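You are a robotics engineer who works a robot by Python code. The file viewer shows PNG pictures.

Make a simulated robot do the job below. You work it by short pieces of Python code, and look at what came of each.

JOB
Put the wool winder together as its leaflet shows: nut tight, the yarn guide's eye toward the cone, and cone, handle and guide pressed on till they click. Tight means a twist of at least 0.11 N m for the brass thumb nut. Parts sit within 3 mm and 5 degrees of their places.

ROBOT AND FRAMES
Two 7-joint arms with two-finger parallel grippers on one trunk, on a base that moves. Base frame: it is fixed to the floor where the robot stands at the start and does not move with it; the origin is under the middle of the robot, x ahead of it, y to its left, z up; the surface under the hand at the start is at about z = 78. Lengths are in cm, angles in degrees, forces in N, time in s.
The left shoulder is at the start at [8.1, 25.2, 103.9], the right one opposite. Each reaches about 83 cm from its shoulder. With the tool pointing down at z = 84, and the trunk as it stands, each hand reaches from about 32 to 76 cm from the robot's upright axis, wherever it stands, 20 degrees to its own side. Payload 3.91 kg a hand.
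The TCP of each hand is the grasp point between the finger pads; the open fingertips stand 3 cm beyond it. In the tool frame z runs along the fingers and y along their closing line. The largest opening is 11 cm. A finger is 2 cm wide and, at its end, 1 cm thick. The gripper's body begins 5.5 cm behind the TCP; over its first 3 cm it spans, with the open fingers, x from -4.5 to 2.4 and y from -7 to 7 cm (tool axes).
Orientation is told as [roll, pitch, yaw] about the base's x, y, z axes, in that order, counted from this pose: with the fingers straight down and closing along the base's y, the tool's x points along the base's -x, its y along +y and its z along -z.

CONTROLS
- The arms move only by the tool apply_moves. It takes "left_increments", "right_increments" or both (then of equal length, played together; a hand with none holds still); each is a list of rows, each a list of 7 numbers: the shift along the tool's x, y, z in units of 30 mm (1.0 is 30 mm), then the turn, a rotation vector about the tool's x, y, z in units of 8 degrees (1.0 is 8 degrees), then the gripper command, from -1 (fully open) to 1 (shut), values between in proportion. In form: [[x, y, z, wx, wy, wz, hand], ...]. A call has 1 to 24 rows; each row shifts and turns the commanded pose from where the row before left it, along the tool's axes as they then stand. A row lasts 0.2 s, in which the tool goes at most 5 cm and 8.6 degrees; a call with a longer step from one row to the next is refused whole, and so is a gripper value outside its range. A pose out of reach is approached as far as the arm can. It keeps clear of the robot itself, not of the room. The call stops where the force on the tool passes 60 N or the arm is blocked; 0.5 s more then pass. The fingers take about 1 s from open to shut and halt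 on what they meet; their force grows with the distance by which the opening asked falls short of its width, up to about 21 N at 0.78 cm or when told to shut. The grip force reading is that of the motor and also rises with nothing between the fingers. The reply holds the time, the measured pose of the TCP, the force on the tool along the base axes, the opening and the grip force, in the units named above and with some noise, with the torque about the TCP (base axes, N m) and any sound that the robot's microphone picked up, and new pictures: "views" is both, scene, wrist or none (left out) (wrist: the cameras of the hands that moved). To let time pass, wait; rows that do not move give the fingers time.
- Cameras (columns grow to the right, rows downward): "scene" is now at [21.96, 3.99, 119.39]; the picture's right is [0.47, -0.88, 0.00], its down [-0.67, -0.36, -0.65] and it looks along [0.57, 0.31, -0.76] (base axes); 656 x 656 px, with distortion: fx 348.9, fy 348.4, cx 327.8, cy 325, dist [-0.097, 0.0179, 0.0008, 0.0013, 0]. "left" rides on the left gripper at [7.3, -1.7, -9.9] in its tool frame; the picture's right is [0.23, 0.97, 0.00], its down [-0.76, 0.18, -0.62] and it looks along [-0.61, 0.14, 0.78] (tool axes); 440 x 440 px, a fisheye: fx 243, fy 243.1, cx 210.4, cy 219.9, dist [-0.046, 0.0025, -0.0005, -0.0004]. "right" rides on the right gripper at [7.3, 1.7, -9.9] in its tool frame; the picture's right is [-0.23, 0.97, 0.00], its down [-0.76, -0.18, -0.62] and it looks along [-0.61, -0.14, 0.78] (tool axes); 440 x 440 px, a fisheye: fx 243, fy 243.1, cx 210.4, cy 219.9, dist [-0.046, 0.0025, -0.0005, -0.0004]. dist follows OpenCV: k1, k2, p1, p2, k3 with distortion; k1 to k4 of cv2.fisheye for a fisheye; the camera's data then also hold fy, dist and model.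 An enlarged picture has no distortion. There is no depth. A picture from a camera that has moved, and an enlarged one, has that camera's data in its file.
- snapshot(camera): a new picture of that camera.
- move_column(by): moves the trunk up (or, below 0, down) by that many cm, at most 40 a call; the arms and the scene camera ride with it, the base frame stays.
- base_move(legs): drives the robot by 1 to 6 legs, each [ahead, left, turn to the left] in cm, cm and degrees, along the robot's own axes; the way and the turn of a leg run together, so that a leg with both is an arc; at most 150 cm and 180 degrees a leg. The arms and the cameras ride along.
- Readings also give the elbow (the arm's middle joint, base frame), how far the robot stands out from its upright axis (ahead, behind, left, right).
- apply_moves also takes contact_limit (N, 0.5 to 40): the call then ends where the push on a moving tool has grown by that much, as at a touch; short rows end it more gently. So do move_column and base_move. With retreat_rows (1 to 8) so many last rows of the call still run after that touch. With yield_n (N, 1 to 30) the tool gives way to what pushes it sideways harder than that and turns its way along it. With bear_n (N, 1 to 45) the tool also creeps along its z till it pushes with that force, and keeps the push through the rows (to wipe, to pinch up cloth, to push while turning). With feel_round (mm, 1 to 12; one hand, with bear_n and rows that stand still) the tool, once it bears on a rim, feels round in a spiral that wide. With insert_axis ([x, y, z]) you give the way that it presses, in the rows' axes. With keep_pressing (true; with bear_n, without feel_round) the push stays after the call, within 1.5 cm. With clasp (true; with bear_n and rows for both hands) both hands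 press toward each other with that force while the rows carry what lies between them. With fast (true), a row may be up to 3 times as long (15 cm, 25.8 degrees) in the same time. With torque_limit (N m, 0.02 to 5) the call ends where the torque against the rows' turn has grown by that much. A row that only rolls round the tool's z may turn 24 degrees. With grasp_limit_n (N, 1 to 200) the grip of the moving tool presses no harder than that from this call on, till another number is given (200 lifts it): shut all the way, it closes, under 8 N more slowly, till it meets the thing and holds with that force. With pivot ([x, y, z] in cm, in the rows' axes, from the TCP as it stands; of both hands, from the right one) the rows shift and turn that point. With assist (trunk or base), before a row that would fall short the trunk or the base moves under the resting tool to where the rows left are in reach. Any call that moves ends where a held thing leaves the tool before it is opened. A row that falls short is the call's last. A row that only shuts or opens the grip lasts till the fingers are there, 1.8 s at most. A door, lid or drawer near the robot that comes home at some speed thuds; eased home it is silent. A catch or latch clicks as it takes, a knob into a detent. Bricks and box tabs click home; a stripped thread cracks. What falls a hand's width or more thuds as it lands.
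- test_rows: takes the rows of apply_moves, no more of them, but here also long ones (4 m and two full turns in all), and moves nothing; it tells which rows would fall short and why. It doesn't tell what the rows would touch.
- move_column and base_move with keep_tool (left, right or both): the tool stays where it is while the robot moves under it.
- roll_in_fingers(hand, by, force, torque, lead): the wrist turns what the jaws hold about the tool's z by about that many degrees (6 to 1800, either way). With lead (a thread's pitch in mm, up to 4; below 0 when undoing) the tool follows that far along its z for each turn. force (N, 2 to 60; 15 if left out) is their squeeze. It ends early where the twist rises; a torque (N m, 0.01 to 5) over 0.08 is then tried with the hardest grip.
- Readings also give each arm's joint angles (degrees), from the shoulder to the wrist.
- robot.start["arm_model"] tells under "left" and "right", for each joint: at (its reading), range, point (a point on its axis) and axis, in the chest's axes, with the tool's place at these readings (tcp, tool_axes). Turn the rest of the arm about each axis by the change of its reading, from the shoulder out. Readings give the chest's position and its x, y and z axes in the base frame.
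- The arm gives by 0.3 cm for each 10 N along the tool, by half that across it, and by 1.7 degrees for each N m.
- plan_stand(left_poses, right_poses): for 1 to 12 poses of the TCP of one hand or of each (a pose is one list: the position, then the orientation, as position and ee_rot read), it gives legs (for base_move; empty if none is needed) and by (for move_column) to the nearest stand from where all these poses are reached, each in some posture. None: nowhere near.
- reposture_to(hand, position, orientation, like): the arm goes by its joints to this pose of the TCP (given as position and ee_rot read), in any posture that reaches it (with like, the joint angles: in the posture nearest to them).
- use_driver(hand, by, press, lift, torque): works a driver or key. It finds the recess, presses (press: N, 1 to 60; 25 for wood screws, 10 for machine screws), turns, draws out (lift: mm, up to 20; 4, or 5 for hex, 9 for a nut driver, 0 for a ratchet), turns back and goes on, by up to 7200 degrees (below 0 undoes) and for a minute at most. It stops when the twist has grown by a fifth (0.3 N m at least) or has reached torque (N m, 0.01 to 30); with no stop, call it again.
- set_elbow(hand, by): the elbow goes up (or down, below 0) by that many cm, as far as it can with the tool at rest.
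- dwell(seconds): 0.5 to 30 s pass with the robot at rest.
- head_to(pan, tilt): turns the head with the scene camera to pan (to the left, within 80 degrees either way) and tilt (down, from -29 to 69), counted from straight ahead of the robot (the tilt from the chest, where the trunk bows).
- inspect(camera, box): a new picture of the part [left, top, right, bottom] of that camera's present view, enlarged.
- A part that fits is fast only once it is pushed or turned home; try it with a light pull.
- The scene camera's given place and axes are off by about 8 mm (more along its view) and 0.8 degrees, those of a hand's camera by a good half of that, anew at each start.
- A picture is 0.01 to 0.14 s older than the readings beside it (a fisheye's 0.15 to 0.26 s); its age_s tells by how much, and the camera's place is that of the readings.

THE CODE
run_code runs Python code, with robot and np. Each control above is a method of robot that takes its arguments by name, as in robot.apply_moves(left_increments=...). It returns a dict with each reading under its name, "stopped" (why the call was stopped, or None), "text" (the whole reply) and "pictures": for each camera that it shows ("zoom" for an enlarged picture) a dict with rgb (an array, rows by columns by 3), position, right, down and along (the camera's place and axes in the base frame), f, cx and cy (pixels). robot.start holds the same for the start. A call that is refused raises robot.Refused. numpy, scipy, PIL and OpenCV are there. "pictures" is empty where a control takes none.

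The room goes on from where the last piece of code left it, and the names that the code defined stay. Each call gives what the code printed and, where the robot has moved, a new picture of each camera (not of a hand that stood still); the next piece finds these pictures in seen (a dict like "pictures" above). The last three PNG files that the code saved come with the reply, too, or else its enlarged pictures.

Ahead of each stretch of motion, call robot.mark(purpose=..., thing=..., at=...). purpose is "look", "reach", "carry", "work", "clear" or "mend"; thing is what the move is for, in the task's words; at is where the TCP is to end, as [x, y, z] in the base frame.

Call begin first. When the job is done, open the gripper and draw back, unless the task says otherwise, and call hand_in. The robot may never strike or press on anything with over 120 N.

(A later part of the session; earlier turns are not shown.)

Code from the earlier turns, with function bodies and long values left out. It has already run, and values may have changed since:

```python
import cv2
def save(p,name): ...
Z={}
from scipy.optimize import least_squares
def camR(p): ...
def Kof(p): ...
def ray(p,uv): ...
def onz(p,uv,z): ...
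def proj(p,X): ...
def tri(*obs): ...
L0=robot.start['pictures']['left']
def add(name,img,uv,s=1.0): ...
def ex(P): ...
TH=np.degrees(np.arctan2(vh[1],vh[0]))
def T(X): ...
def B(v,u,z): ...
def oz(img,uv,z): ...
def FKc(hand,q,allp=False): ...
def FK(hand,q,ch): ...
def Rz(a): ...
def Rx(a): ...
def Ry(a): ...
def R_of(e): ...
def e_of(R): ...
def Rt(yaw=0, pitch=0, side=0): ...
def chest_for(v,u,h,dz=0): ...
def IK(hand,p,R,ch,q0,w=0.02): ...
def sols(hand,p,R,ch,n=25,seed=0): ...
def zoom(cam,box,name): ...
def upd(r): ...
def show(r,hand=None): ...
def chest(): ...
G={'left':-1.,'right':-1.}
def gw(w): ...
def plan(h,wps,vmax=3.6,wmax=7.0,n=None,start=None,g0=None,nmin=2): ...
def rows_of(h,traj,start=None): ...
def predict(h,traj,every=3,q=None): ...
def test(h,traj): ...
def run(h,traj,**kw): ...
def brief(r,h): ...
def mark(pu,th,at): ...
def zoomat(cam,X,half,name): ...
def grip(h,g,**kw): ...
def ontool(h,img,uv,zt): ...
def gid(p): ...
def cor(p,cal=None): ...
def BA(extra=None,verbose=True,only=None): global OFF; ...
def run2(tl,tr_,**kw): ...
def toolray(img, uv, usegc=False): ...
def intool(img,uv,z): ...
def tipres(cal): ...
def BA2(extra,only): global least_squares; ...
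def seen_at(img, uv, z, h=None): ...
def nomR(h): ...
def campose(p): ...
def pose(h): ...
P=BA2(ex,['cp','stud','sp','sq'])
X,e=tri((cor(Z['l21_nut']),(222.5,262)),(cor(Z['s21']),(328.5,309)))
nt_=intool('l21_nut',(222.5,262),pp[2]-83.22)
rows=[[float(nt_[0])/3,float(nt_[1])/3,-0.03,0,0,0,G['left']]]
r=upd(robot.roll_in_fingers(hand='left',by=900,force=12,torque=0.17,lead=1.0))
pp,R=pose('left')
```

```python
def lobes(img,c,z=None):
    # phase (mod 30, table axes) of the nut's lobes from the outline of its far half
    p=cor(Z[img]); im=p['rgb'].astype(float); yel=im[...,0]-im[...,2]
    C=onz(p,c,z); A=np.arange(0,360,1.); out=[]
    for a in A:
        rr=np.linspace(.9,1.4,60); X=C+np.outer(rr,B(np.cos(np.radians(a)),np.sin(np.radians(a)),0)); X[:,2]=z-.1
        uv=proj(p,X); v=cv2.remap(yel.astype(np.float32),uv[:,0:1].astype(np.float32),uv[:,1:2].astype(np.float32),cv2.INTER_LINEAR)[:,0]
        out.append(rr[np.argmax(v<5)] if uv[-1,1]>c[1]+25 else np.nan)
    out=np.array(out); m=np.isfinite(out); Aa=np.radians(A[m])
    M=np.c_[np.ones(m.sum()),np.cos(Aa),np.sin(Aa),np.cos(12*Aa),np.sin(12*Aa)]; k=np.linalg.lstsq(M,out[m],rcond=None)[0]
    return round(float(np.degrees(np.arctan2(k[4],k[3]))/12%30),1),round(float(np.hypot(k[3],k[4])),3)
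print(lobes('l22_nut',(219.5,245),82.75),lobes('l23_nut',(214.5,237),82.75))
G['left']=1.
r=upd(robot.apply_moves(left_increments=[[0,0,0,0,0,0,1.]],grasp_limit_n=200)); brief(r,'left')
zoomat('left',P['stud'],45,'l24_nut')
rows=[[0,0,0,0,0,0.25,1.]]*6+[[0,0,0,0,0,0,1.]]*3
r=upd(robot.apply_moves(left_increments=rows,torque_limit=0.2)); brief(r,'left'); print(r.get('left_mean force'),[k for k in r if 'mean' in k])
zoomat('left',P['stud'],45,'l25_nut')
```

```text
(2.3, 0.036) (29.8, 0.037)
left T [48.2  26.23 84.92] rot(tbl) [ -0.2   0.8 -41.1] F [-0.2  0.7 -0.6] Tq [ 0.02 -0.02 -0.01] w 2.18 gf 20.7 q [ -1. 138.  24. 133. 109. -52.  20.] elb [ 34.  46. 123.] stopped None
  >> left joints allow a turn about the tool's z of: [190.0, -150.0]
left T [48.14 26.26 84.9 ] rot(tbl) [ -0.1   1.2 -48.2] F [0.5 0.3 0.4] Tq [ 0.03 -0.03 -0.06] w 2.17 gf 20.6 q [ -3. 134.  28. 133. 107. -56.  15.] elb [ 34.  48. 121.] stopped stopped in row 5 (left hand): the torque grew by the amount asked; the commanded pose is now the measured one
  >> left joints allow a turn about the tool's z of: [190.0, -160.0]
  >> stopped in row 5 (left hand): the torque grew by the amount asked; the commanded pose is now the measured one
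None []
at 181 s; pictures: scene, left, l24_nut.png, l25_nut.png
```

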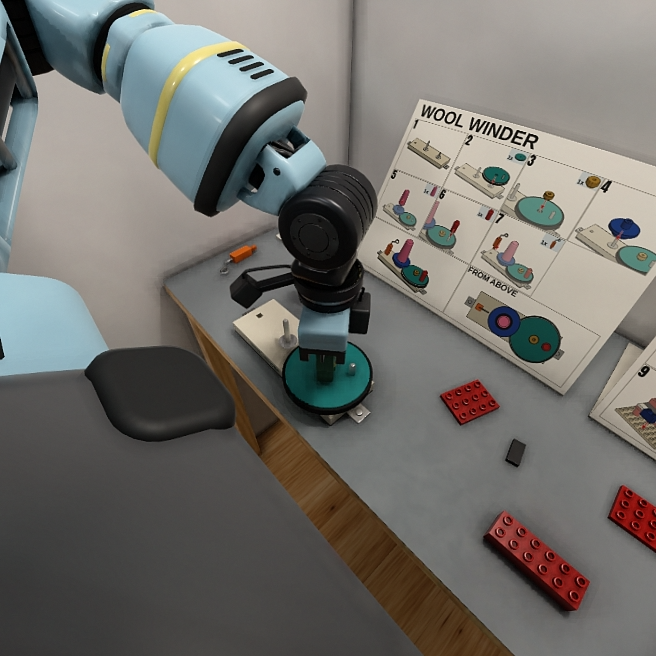

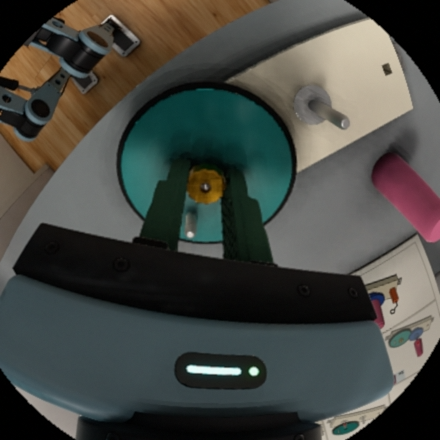

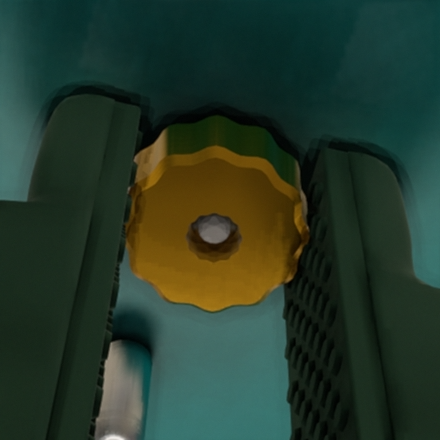

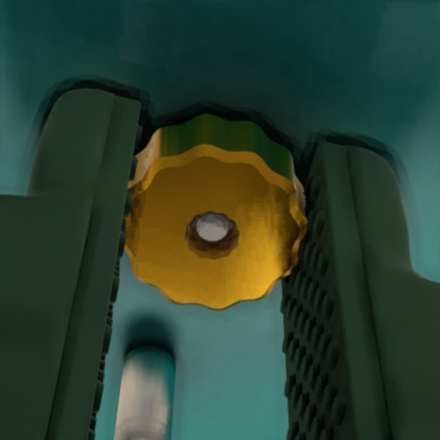

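```python
print(lobes('l24_nut',(214.5,237),82.75),lobes('l25_nut',(212,235.5),82.75))
for img,b,t in [('l22_nut',(219.5,245),(219.5,239)),('l24_nut',(214.5,237),(214.5,228)),('l25_nut',(212,235.5),(212,226))]:
    p=cor(Z[img]); X=onz(p,t,82.47); print(img,[(dz,proj(p,X+[0,0,dz])[0].round(1)) for dz in (.2,.3,.4)],b)
bl=T(P['blue']); print(bl,T(P['cone']),T(P['eye']))
pp,R=pose('left'); p0=T(pp)
tr=plan('left',[(B(p0[0],p0[1],88.5),None,gw(3.2)),(B(55,35,95),Rt(-15,5),gw(4)),(B(65,48,95),Rt(12,12),gw(4.5)),(B(bl[0]-2,bl[1]-.6,90.5),Rt(15,14))],g0=gw(3.2))
predict('left',tr); test('left',tr+plan('left',[(B(bl[0]-.5,bl[1]-.1,83.8),None)],start=tr[-1][:2],n=2))
```

```text
(29.5, 0.036) (28.7, 0.035)
l22_nut [(0.2, array([219.2, 247.6])), (0.3, array([219., 252.])), (0.4, array([218.8, 256.4]))] (219.5, 245)
l24_nut [(0.2, array([214.2, 236.1])), (0.3, array([214. , 240.2])), (0.4, array([213.8, 244.4]))] (214.5, 237)
l25_nut [(0.2, array([211.7, 234.1])), (0.3, array([211.6, 238.2])), (0.4, array([211.4, 242.3]))] (212, 235.5)
[73.64 56.37 82.42] [58.53 40.29 86.35] [50.64 57.58 78.61]
2 [49.  27.3 91.3] [  6. 131.  30. 130. 117. -65.  12.] elbow [ 31.  49. 122.] 0.01
5 [53.2 32.7 94.6] [ 12. 127.  25. 120. 118. -69.  19.] elbow [ 28.  51. 121.] 0.0
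8 [58.8 40.  95. ] [ 11. 126.  20. 107. 116. -68.  27.] elbow [ 28.  51. 120.] 0.0
11 [65.5 48.6 95. ] [  2. 127.  21.  87. 117. -65.  25.] elbow [ 31.  51. 119.] 0.02
14 [71.2 55.3 90.9] [-16. 130.  27.  64. 123. -62.  12.] elbow [ 37.  50. 115.] 0.02
15 [71.6 55.8 90.5] [-18. 130.  27.  61. 124. -62.  11.] elbow [ 37.  49. 115.] 0.01
every row is in reach
at 181 s; pictures: scene
```

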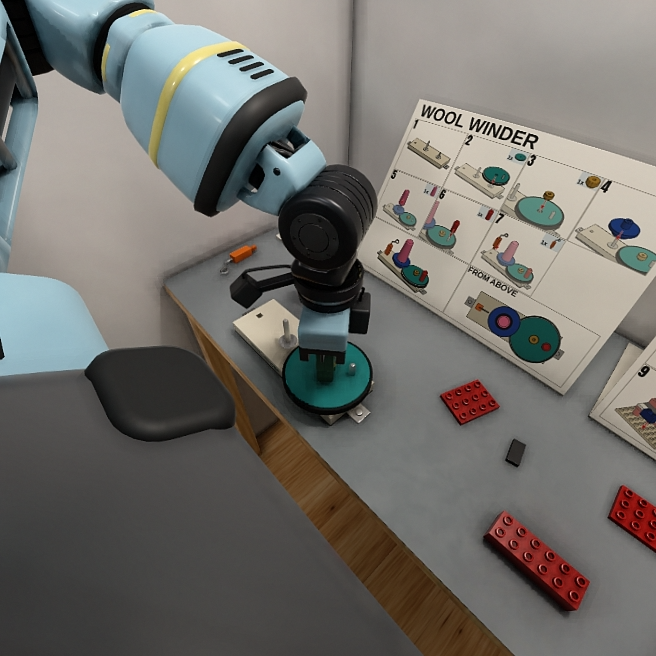

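```python
mark('clear','brass thumb nut',pp+[0,0,3.5])
grip('left',gw(3.1))
Rb=Rt(38,9)
mark('reach','blue spindle',B(bl[0]-.4,bl[1]-.3,83.6))
hov=B(bl[0],bl[1],81.2)-Rb[:,2]*9.5
tr=plan('left',[(B(p0[0],p0[1],88.5),None,gw(3.1)),(B(54,33,94.5),Rt(-22,3),gw(3.6)),(B(65,47,95),Rt(18,8),gw(4.4)),(hov,Rb)],vmax=3.4)
print(len(tr)); r=run('left',tr)
pp,R=pose('left'); print(T(pp),e_of(Rz(-TH)@R))
zoomat('left',P['blue']-[0,0,2],55,'l26_blue'); zoom('left',[220,20,420,220],'l26_wall'); zoomat('scene',P['stud'],75,'s26')
```

```text
left T [48.13 26.26 84.89] rot(tbl) [ -0.1   1.2 -48.2] F [0.5 0.2 0.1] Tq [-0.02  0.02  0.06] w 3.03 gf 0.1 q [ -3. 134.  28. 133. 107. -56.  15.] elb [ 34.  48. 121.] stopped None
  >> left joints allow a turn about the tool's z of: [190.0, -160.0]
17
left T [72.32 55.57 90.68] rot(tbl) [ 0.1 -9.  38.1] F [-0.5 -0.2 -0.2] Tq [0.01 0.03 0.02] w 4.35 gf 0.1 q [-25. 137.  26.  51. 129. -69.  30.] elb [ 40.  47. 115.] stopped None
  >> left joints allow a turn about the tool's z of: [200.0, -150.0]
[72.32 55.57 90.68] [ 0.08 -9.03 38.08]
at 186 s; pictures: scene, left, l26_blue.png, l26_wall.png, s26.png
```

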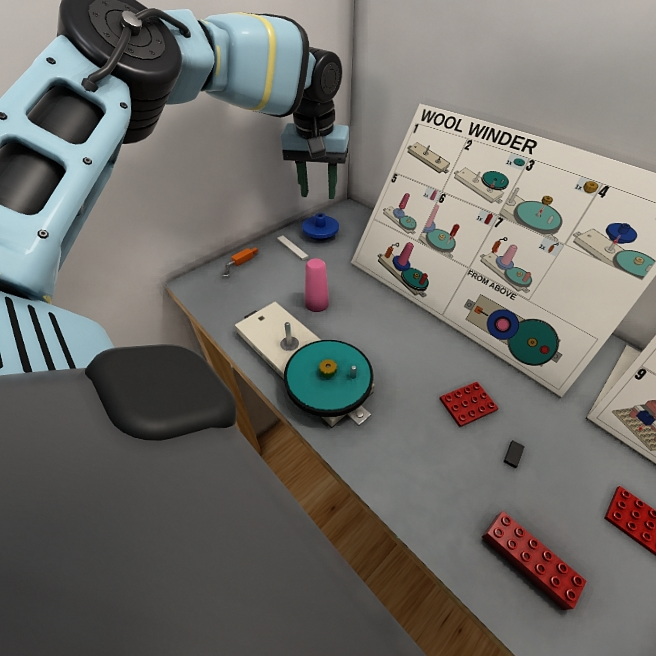

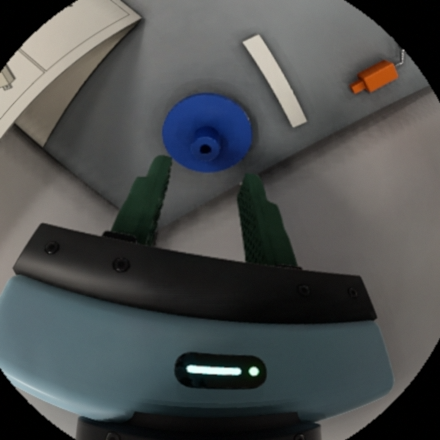

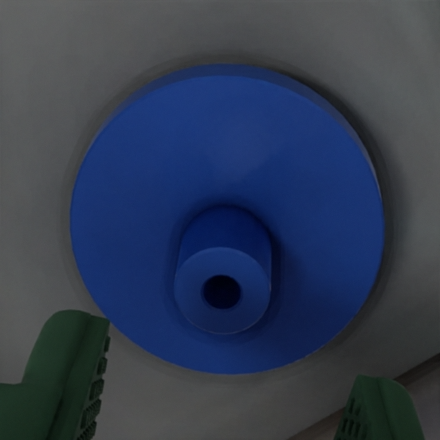

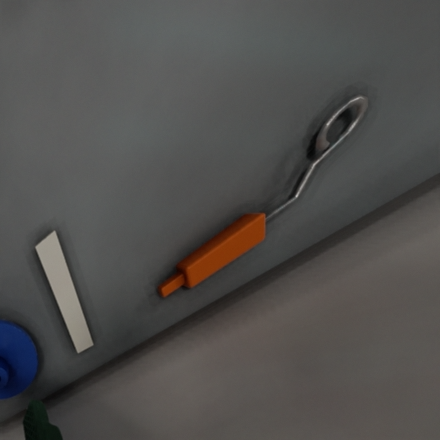

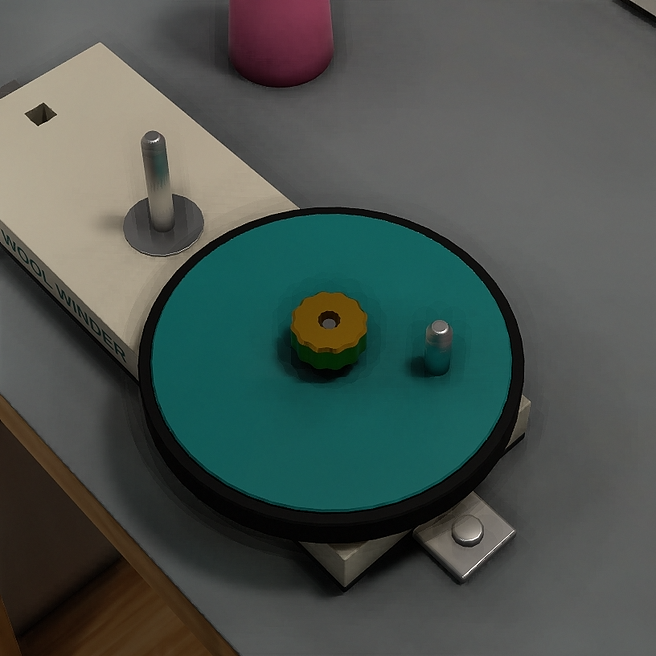

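```python
print('wall at floor',[T(onz(cor(Z['r3_base']),uv,0)) for uv in [(162,2),(133,205)]],T(onz(cor(L0),(264,30),0)))
zoom('left',[335,40,420,125],'l26_guide'); zoom('left',[120,170,220,270],'l26_corner'); zoomat('scene',P['blue'],55,'s26_blue')
```

```text
wall at floor [array([-1.85, 64.94, -0.  ]), array([33.32, 65.34,  0.  ])] [26.56 64.34  0.  ]
at 186 s; pictures: l26_guide.png, l26_corner.png, s26_blue.png
```

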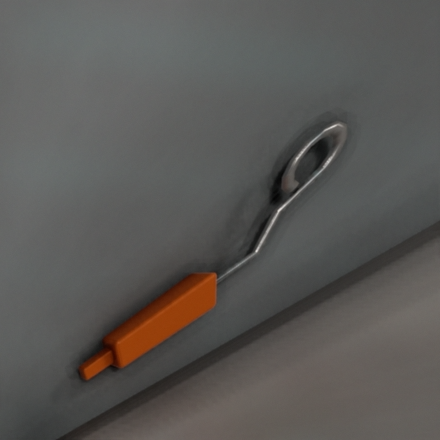

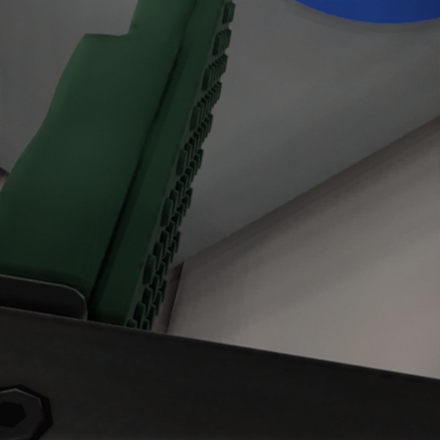

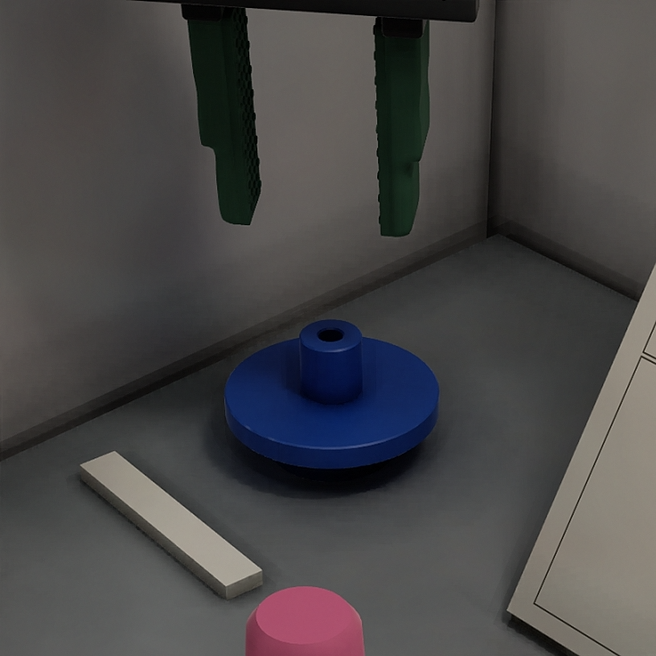

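```python
for n,img,uv in [('blue','l26_blue',(221.5,292)),('blue','s26_blue',(330.5,334.5)),('tileA','s26_blue',(80,465)),('tileB','s26_blue',(114.5,451)),('tileC','s26_blue',(226,586)),('tileA','l26_wall',(93,345)),('tileB','l26_wall',(78,353)),('tileC','l26_wall',(54,231)),('cone','s26_blue',(306,615)),('eye','l26_guide',(315,160)),
  ('sp','s26',(152,137)),('sq','s26',(40.5,114)),('spb','s26',(163.5,224)),('c3','s26',(100,43))]: add(n,img,uv,1.0 if n!='eye' else 5)
P=BA2(ex,['blue','cone','sp','sq','tileA','eye'])
def circfit(obs,c0,r0):
    # obs: list of (img, [uv,...]) on one level circle
    def f(x):
        r=[]
        for img,uvs in obs:
            p=cor(Z[img]); r+=[np.linalg.norm(onz(p,uv,x[2])[:2]-x[:2])-x[3] for uv in uvs]
        return r
    s=least_squares(f,[*c0,r0]); return s.x[:3],s.x[3],np.abs(s.fun).max()
c,rr,e=circfit([('l26_blue',[(71,222),(383,225),(227,76),(227,374)]),('s26_blue',[(225,392),(438,392),(332,447)])],P['blue']-[0,0,2],4); print('flange',T(c),rr,e)
c,rr,e=circfit([('l26_blue',[(174,292),(271,292),(222,248),(222,334)]),('s26_blue',[(300,335),(362,335),(331,320),(331,351)])],P['blue'],1.2); print('boss',T(c),rr,e)
print('nut top',T(onz(cor(Z['s26']),(329,318.5),82.7)),T(onz(cor(Z['s26']),(329,318.5),82.8)),'pin',T(onz(cor(Z['s26']),(440,326.5),83.2)))
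print(T(seen_at('l26_blue',(221.5,292),P['blue'][2])))
```

```text
scene [ 0.43 -0.22  0.12  0.28 -0.31 -0.04] +- [0.09 0.13 0.13 0.11 0.1  0.08]
left [ 0.35  0.21  0.29 -0.18 -0.22 -0.23] +- [0.04 0.08 0.14 0.15 0.14 0.12]
right [-0.24 -0.06 -0.01 -0.07  0.12 -0.33] +- [0.16 0.16 0.16 0.22 0.19 0.19]
   left [-0.01  0.05  0.   -0.12 -0.03 -0.09]
   scene [-0.   -0.   -0.    0.01 -0.01  0.01]
   left [-0.02 -0.01 -0.02  0.06 -0.05 -0.03]
   scene [-0.    0.    0.    0.   -0.01 -0.01]
blue [73.63 56.41 82.42] +- [0.09 0.13 0.19]
cone [58.54 40.31 86.34] +- [0.07 0.1  0.16]
sp [48.3  34.77 84.22] +- [0.05 0.06 0.15]
sq [48.29 42.13 79.73] +- [0.05 0.07 0.15]
tileA [65.33 61.24 78.28] +- [0.09 0.12 0.17]
eye [50.62 57.62 78.6 ] +- [0.07 0.12 0.18]
rms 0.5867474488695126 [('c1', 's_base', 1.5), ('stud', 's3_base', 1.5), ('spb', 'l13_sp', 1.4), ('c4', 'l3_base', 1.4), ('spb', 'l18_sp', 1.3), ('tileC', 'l_left', 1.3)]
flange [73.64 56.43 80.22] 3.955592694679325 0.02012620026320322
boss [73.67 56.46 82.35] 1.131090037588015 0.04637618674422894
nut top [48.35 26.34 82.7 ] [48.3  26.28 82.8 ] pin [50.34 23.61 83.2 ]
[73.61 56.47 82.42]
at 186 s; pictures: none, as the robot has not moved
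```

```python
gp=B(73.63,56.44,81.5); tgt=gp-Rb[:,2]*2.45; print(T(tgt))
mark('reach','blue spindle',tgt)
tr=plan('left',[(tgt-Rb[:,2]*2.6,Rb,gw(4.0)),(tgt,Rb,gw(3.6))],vmax=1.3)
r=run('left',tr)
pp,R=pose('left'); print(T(pp),e_of(Rz(-TH)@R))
zoomat('left',P['blue']-[0,0,1],55,'l27_blue'); zoomat('scene',P['blue'],55,'s27_blue')
print(R.T@(P['blue']-pp))
```

```text
[73.33 56.2  83.92]
left T [73.54 56.13 83.71] rot(tbl) [-0.1 -9.  38.2] F [-0.2  0.2  0.1] Tq [ 0.02 -0.02 -0.01] w 3.57 gf 0.0 q [-36. 138.  30.  46. 131. -63.  28.] elb [ 43.  46. 110.] stopped None
  >> left joints allow a turn about the tool's z of: [200.0, -150.0]
[73.54 56.13 83.71] [-0.12 -8.99 38.18]
[-0.04  0.17  1.31]
at 188 s; pictures: scene, left, l27_blue.png, s27_blue.png
```

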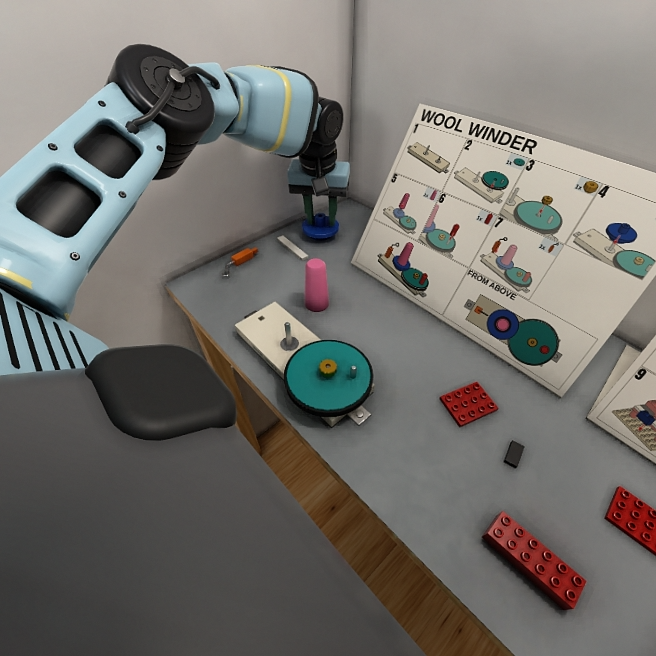

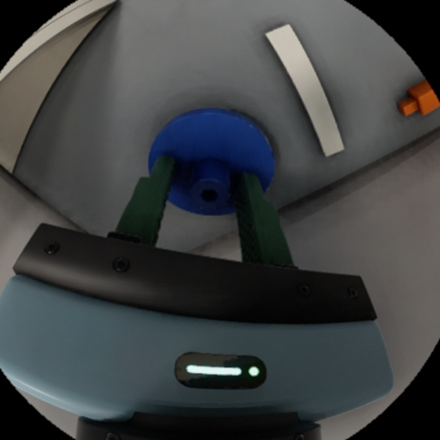

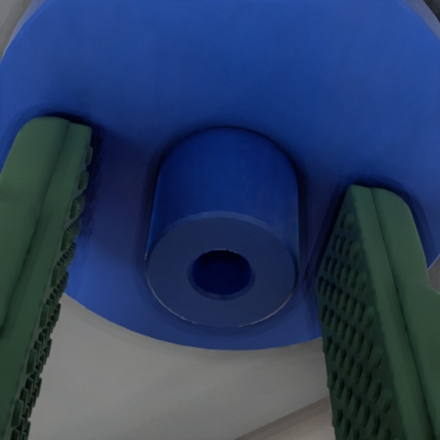

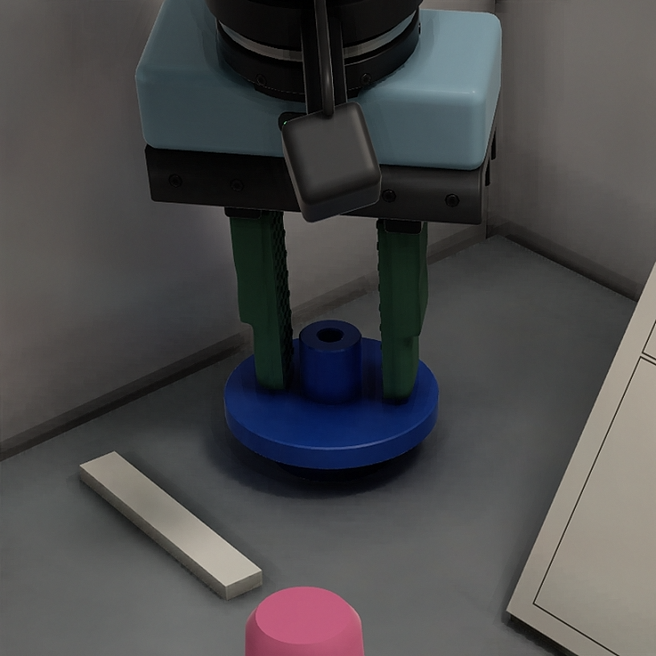

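```python
print(intool('l27_blue',(221.5,274.5),1.31))
grip('left',1.)
pp,R=pose('left'); Rg_blue=R.copy(); zg=pp[2]
zoomat('left',pp+R@[0,0,2],55,'l28_blue')
sp=T(P['sp'])
mark('carry','blue spindle',B(sp[0],sp[1],86))
p0=T(pp)
tr=plan('left',[(B(p0[0]-.1,p0[1]-.1,85.2),None),(B(p0[0]-1.5,p0[1]-1.2,89),None)],vmax=1.0)
r=run('left',tr)
pp,R=pose('left'); print(T(pp),e_of(Rz(-TH)@R))
zoomat('left',pp+R@[0,0,2],55,'l29_blue'); zoomat('scene',pp+R@[0,0,3],55,'s29_blue')
```

```text
[-0.02  0.23  1.31]
left T [73.53 56.13 83.72] rot(tbl) [-0.1 -9.  38.2] F [0.5 0.6 0.9] Tq [ 0.03  0.03 -0.03] w 2.24 gf 20.6 q [-36. 138.  30.  46. 131. -63.  28.] elb [ 43.  46. 110.] stopped None
  >> left joints allow a turn about the tool's z of: [200.0, -150.0]
left T [71.78 54.71 89.02] rot(tbl) [-0.1 -8.9 38.2] F [ 0.4 -0.3 -1. ] Tq [ 0.01 -0.01 -0.01] w 2.24 gf 21.0 q [-24. 136.  27.  56. 127. -66.  33.] elb [ 40.  47. 115.] stopped None
  >> left joints allow a turn about the tool's z of: [210.0, -150.0]
[71.78 54.71 89.02] [-0.13 -8.95 38.17]
at 191 s; pictures: scene, left, l28_blue.png, l29_blue.png, s29_blue.png
```

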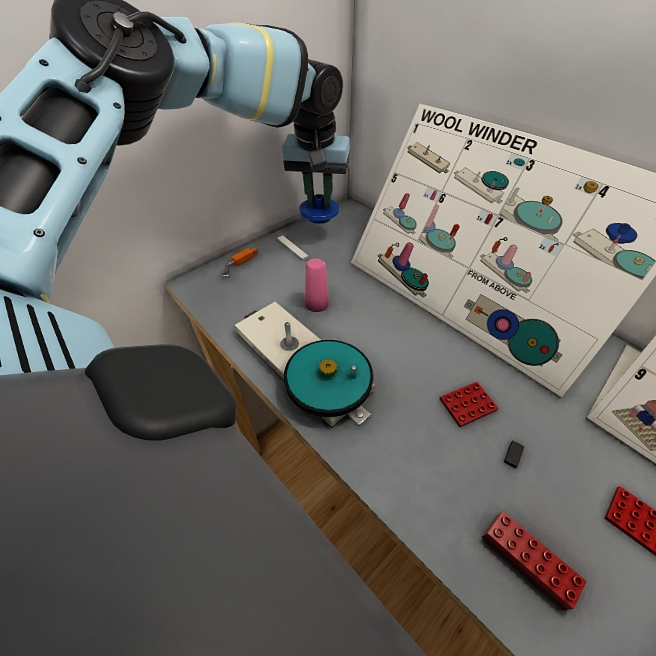

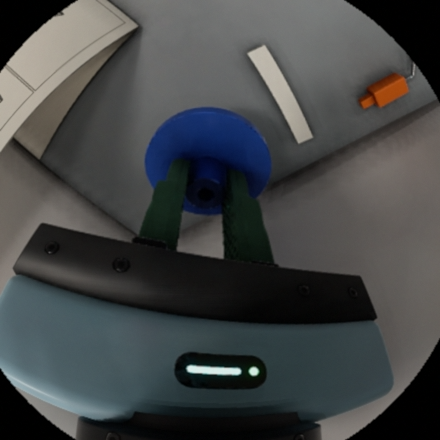

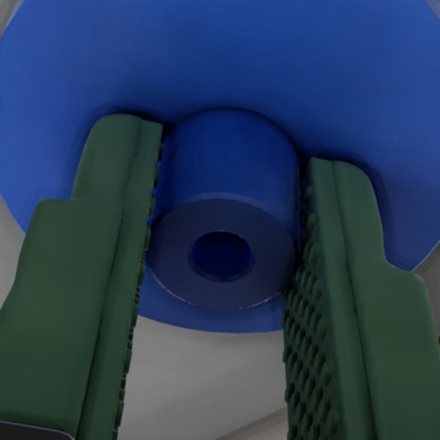

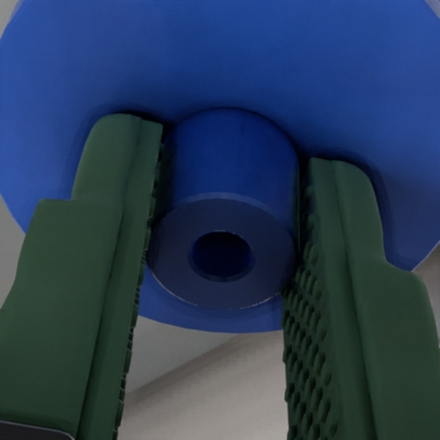

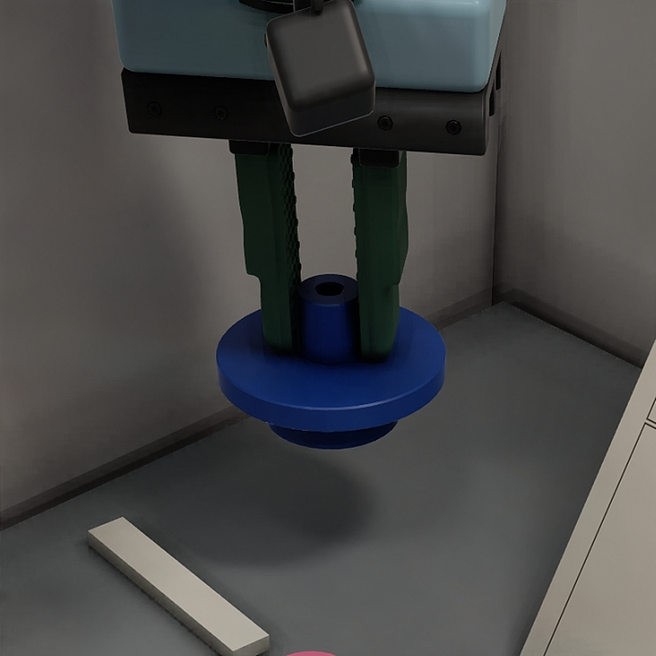

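```python
bt=intool('l29_blue',(222,256.5),1.31); bax=Rg_blue.T@np.array([0,0,-1.]); bb=bt+bax*4.65; print(bt,bax,bb)
Rf=Rz(-38)@Rg_blue
tgt=P['sp']+[0,0,.6]-Rf@bb; tt=T(tgt); print(tt)
tr=plan('left',[(B(66,50.5,93.3),Rz(-8)@Rg_blue),(B(56,42,93.8),Rz(-26)@Rg_blue),(B(tt[0]+1,tt[1]+.9,92.8),Rf),(tgt,Rf)],vmax=2.6)
print(len(tr)); predict('left',tr,5)
r=run('left',tr)
pp,R=pose('left'); print(T(pp),e_of(Rz(-TH)@R),T(pp+R@bb))
zoom('left',[90,60,340,310],'l30'); zoomat('scene',P['sp'],70,'s30')
```

```text
[-0.01  0.02  1.31] [0.16 0.   0.99] [0.71 0.03 5.9 ]
[48.08 34.74 90.76]
15
4 [64.6 49.4 93.4] [ -1. 128.  20.  86. 117. -66.  40.] elbow [ 32.  51. 119.] 0.02
9 [54.7 40.8 93.8] [ 19. 120.  13. 117. 109. -68.  43.] elbow [ 25.  54. 120.] 0.01
14 [48.1 34.7 90.8] [ 25. 117.  10. 135. 102. -65.  50.] elbow [ 23.  54. 119.] 0.0
left T [48.01 35.01 90.93] rot(tbl) [-0.  -9.1  0.3] F [ 0.3  0.9 -0.8] Tq [ 0.02  0.02 -0.01] w 2.24 gf 20.9 q [ 26. 118.   8. 135. 102. -64.  49.] elb [ 23.  54. 119.] stopped None
  >> left joints allow a turn about the tool's z of: [220.0, -140.0]
[48.01 35.01 90.93] [-0.03 -9.1   0.29] [48.23 35.04 84.99]
at 194 s; pictures: scene, left, l30.png, s30.png
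```

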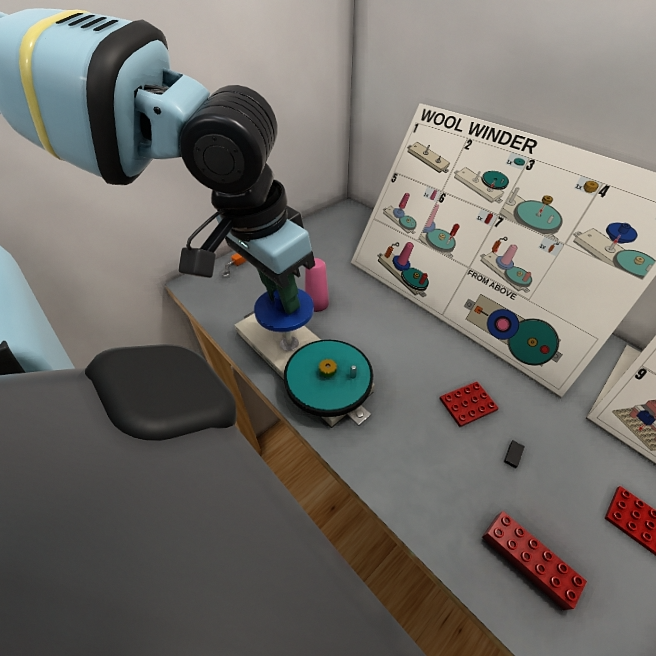

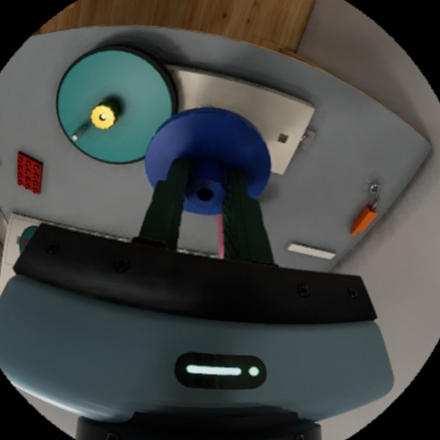

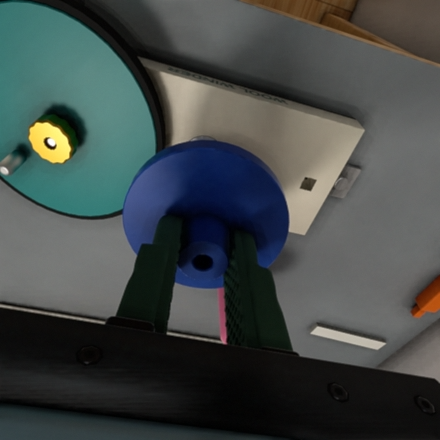

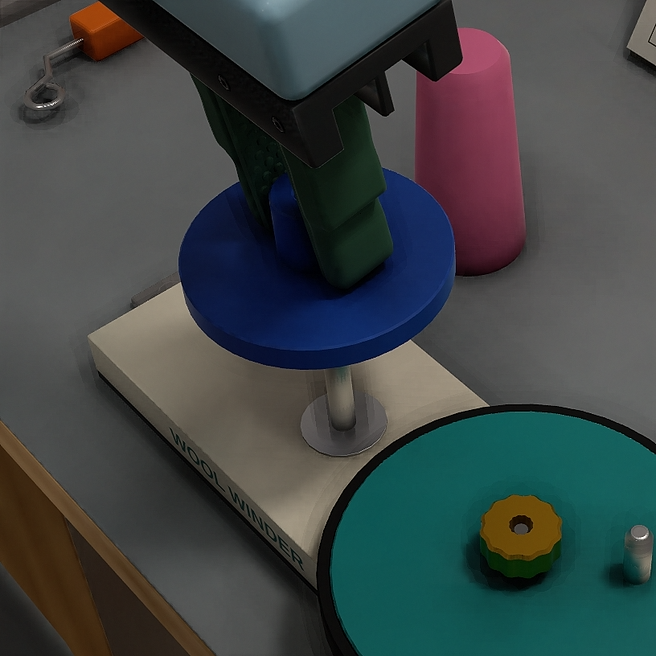

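```python
zoom('left',[250,90,335,180],'l30_sq'); zoom('left',[60,80,140,160],'l30_nut'); zoom('left',[135,95,280,240],'l30_fl')
```

```text
at 194 s; pictures: l30_sq.png, l30_nut.png, l30_fl.png
```

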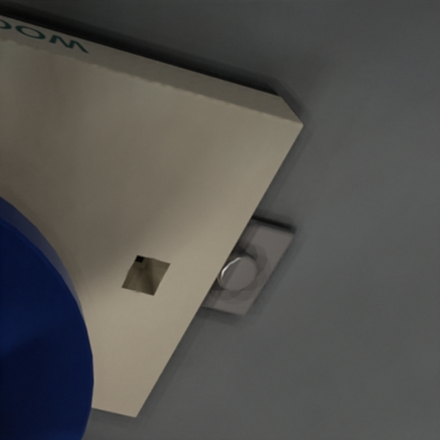

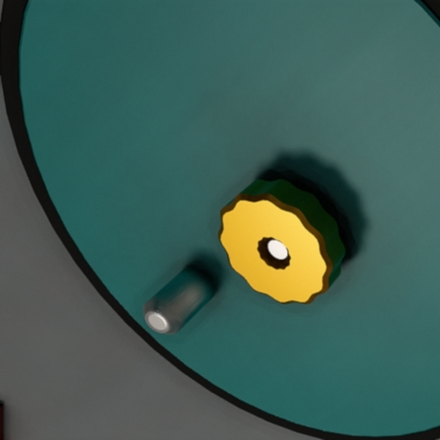

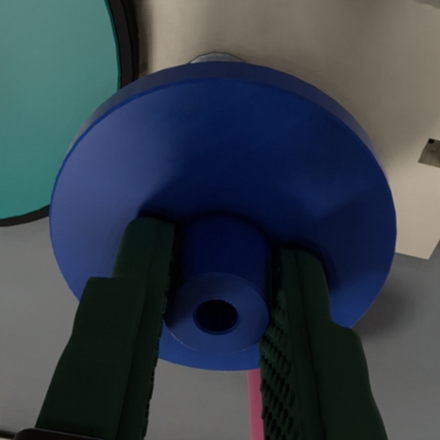

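```python
for n,img,uv in [('sq','l30_sq',(145.5,275.5)),('c4','l30_sq',(303,125)),('c3','l30_sq',(135,417.5)),('stud','l30_nut',(277.5,249.5)),('nut3','l30_nut',(274.5,253)),('nut3','s30',(521,524.5)),('nut3','s26',(329,318.5)),('cp2','l30_nut',(157.5,322)),('cp2','s30',(639,532)),('cp2','s26',(440,326.5)),('spb','s30',(344,423)),('c4','s30',(88,336))]: add(n,img,uv)
P=BA2(ex,['nut3','cp2','stud','sp','sq'])
zf=(pp+R@(bt+bax*2.2))[2]
c,rr,e=circfit([('l30_fl',[(50,222),(396,228),(213,77),(213,370)]),('s30',[(179,258),(455,250),(320,350)])],pp+R@(bt+bax*2.2),4); print('flange',T(c),rr,e,'by tool',T(pp+R@(bt+bax*2.2)))
print('top',T(onz(cor(Z['l30_fl']),(215.5,317),(pp+R@bt)[2])),T(pp+R@bt))
print('spindle by this pose',T(seen_at('l30_sq',(145.5,275.5),P['sq'][2])-P['sq']+P['sp']),T(seen_at('l30_nut',(277.5,249.5),P['stud'][2])-P['stud']+P['sp']))
```

```text
scene [ 0.42 -0.18  0.15  0.29 -0.29 -0.06] +- [0.09 0.12 0.12 0.11 0.1  0.08]
left [ 0.34  0.21  0.3  -0.17 -0.21 -0.22] +- [0.04 0.08 0.13 0.14 0.13 0.11]
right [-0.25 -0.08  0.02 -0.06  0.12 -0.34] +- [0.15 0.17 0.16 0.22 0.19 0.19]
   left [-0.03 -0.02 -0.02  0.09 -0.06 -0.04]
   scene [-0.    0.   -0.   -0.   -0.01  0.  ]
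   left [ 0.07  0.12 -0.03 -0.21  0.31  0.13]
   scene [-0.   -0.   -0.    0.01 -0.02 -0.  ]
nut3 [48.31 26.3  82.68] +- [0.05 0.06 0.16]
cp2 [50.37 23.64 83.08] +- [0.06 0.06 0.16]
stud [48.31 26.27 82.46] +- [0.05 0.05 0.15]
sp [48.29 34.75 84.19] +- [0.05 0.06 0.14]
sq [48.28 42.09 79.71] +- [0.05 0.07 0.15]
rms 0.5842411936667934 [('stud', 's3_base', 1.6), ('c1', 's_base', 1.5), ('c4', 'l3_base', 1.5), ('spb', 'l13_sp', 1.4), ('spb', 'l18_sp', 1.3), ('tileC', 'l_left', 1.3)]
flange [48.54 35.26 87.14] 4.066080810159494 0.10018644276481758 by tool [48.23 35.04 87.44]
top [48.41 35.2  89.64] [48.23 35.04 89.64]
spindle by this pose [48.15 34.44 84.19] [48.17 34.58 84.19]
at 194 s; pictures: none, as the robot has not moved
```

```python
def circ_z(img,uvs,z):
    p=cor(Z[img]); X=np.array([onz(p,uv,z)[:2] for uv in uvs]); s=least_squares(lambda x:np.linalg.norm(X-x[:2],axis=1)-x[2],[*X.mean(0),4]); return T(np.r_[s.x[:2],z]),round(s.x[2],3)
for z in (87.3,87.44): print(circ_z('s30',[(179,258),(455,250),(320,350),(222,325),(420,317),(205,205),(430,197)],z),circ_z('l30_fl',[(50,222),(396,228),(213,77),(213,370)],z))
```

```text
(array([48.32, 34.99, 87.3 ]), np.float64(3.974)) (array([48.48, 35.25, 87.3 ]), np.float64(4.021))
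(array([48.24, 34.87, 87.44]), np.float64(3.957)) (array([48.38, 35.23, 87.44]), np.float64(3.976))
at 194 s; pictures: none, as the robot has not moved
```

```python
tr=plan('left',[(pp+B(0,-.35,-.3),Rf),(pp+B(0,-.35,-1.9),Rf)],vmax=.35)
r=run('left',tr,contact_limit=3)
pp,R=pose('left'); print(T(pp),e_of(Rz(-TH)@R),T(pp+R@bb))
zoom('left',[250,90,350,190],'l31_sq'); zoomat('scene',P['sp'],70,'s31')
```

```text
left T [48.18 34.76 90.27] rot(tbl) [ 0.1 -8.6 -0.1] F [-2.4  0.7 -0.3] Tq [0.02 0.16 0.01] w 2.24 gf 20.9 q [ 24. 119.   9. 135. 102. -63.  50.] elb [ 24.  54. 119.] stopped stopped in row 5 (left hand): the force on the tool changed by as much as was asked; the commanded pose now lies on the row's line, as far along as the tool got
  >> left joints allow a turn about the tool's z of: [220.0, -130.0]
  >> stopped in row 5 (left hand): the force on the tool changed by as much as was asked; the commanded pose now lies on the row's line, as far along as the tool got
[48.18 34.76 90.27] [ 0.07 -8.62 -0.08] [48.36 34.79 84.32]
at 196 s; pictures: scene, left, l31_sq.png, s31.png
```

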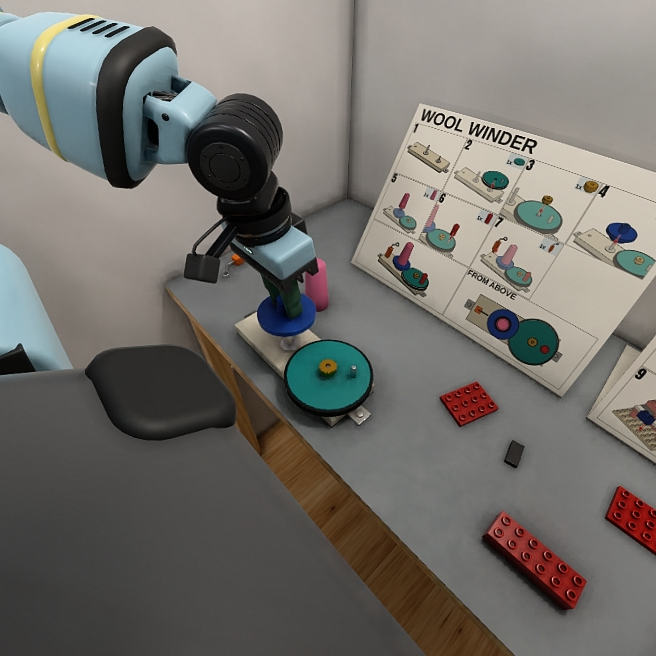

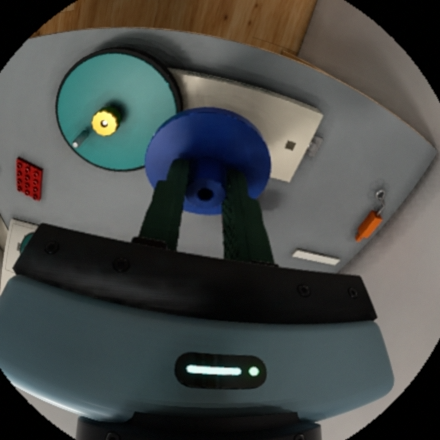

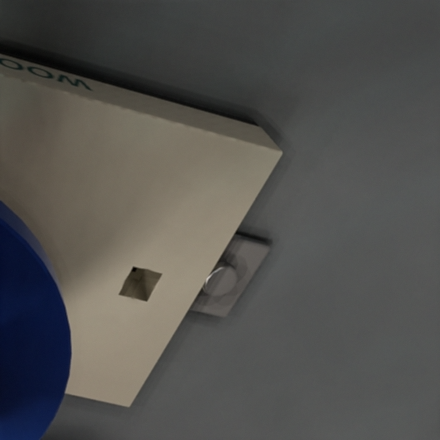

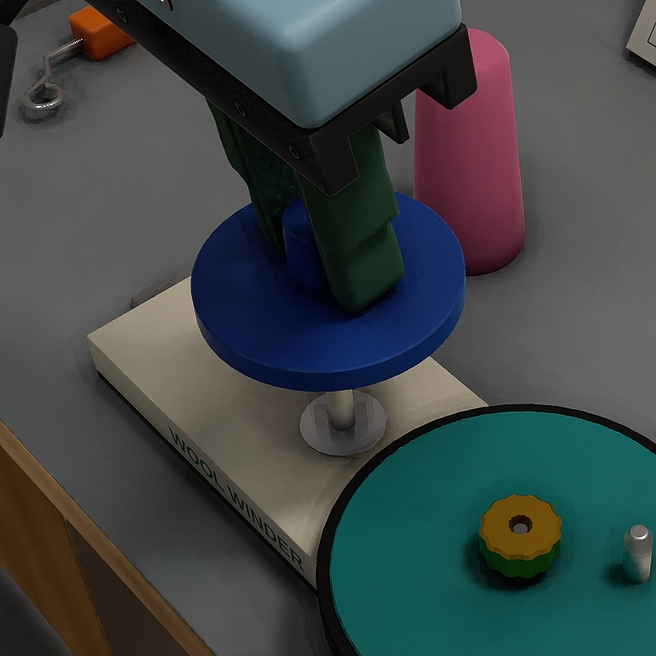

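```python
tr=plan('left',[(pp+B(-.1,.02,-.2),Rf),(pp+B(-.1,.02,-4.8),Rf)],vmax=.4)
r=run('left',tr,contact_limit=6)
pp,R=pose('left'); print(T(pp),e_of(Rz(-TH)@R),T(pp+R@bb))
zoom('left',[90,60,340,310],'l32'); zoomat('scene',P['sp'],70,'s32')
```

```text
left T [48.06 34.77 86.12] rot(tbl) [ 0.  -9.3  0. ] F [-1.3  2.   0.2] Tq [0.07 0.01 0.01] w 2.24 gf 20.7 q [ 17. 118.   7. 137.  93. -58.  55.] elb [ 25.  54. 118.] stopped stopped in row 14 (left hand): the force on the tool changed by as much as was asked; the commanded pose now lies on the row's line, as far along as the tool got
  >> left joints allow a turn about the tool's z of: [220.0, -120.0]
  >> stopped in row 14 (left hand): the force on the tool changed by as much as was asked; the commanded pose now lies on the row's line, as far along as the tool got
[48.06 34.77 86.12] [ 0.02 -9.3   0.05] [48.31 34.8  80.18]
at 199 s; pictures: scene, left, l32.png, s32.png
```

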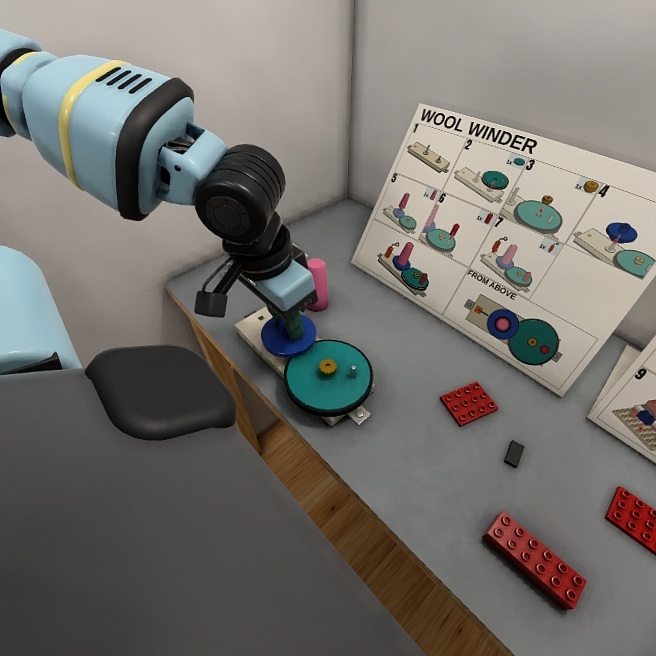

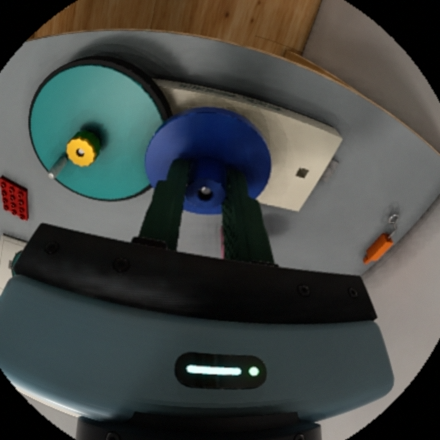

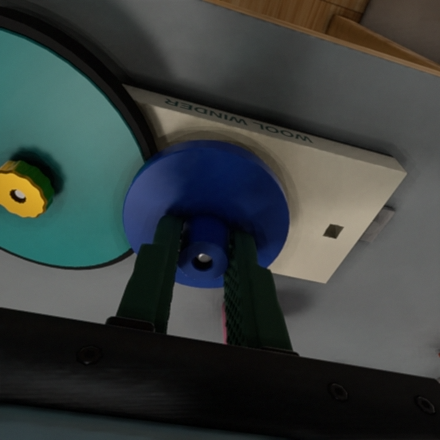

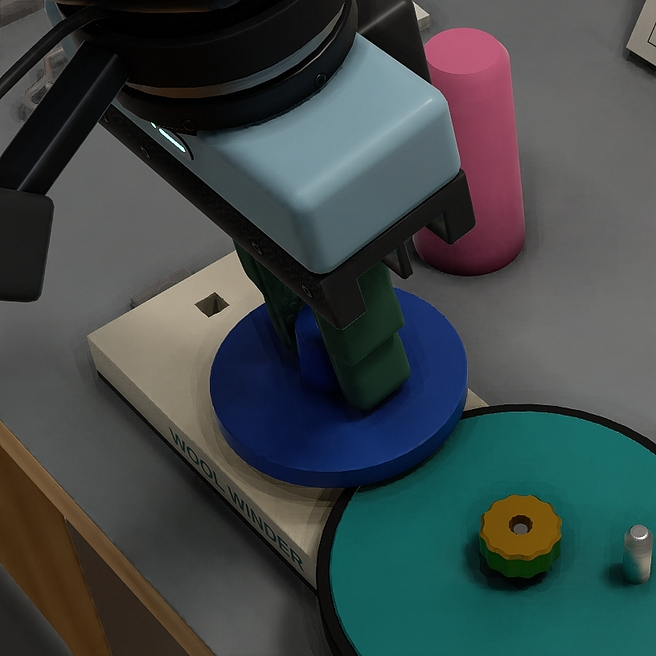

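```python
mark('clear','blue spindle',pp+[0,0,4])
grip('left',gw(3.4))
pp,R=pose('left'); p0=T(pp); cn=T(P['cone'])
mark('reach','cone',B(cn[0],cn[1],85.6))
tr=plan('left',[(B(p0[0]+.1,p0[1],89.3),None,gw(3.8)),(B(53,37.5,92.2),Rt(0,4),gw(5)),(B(cn[0]-.1,cn[1],91),Rt(0),gw(5.6))],vmax=1.8)
r=run('left',tr)
pp,R=pose('left'); print(T(pp),e_of(Rz(-TH)@R))
zoomat('left',P['cone']-[0,0,2],60,'l33_cone'); zoomat('left',P['sp'],60,'l33_blue'); zoomat('scene',B(52,37,84),75,'s33')
```

```text
left T [48.01 34.57 85.97] rot(tbl) [-0.1 -9.4  0.1] F [-0.6  0.3 -0.1] Tq [-0.    0.02  0.03] w 3.43 gf 0.2 q [ 17. 118.   7. 137.  93. -58.  55.] elb [ 25.  54. 118.] stopped None
  >> left joints allow a turn about the tool's z of: [220.0, -120.0]
left T [58.38 40.53 90.96] rot(tbl) [-0.5 -0.1  0.1] F [0.1 0.3 0.7] Tq [ 0.02 -0.01 -0.02] w 5.5 gf 0.1 q [  2. 127.  21. 103. 118. -69.  26.] elb [ 31.  51. 120.] stopped None
  >> left joints allow a turn about the tool's z of: [200.0, -160.0]
[58.38 40.53 90.96] [-0.49 -0.05  0.09]
at 202 s; pictures: scene, left, l33_cone.png, l33_blue.png, s33.png
```

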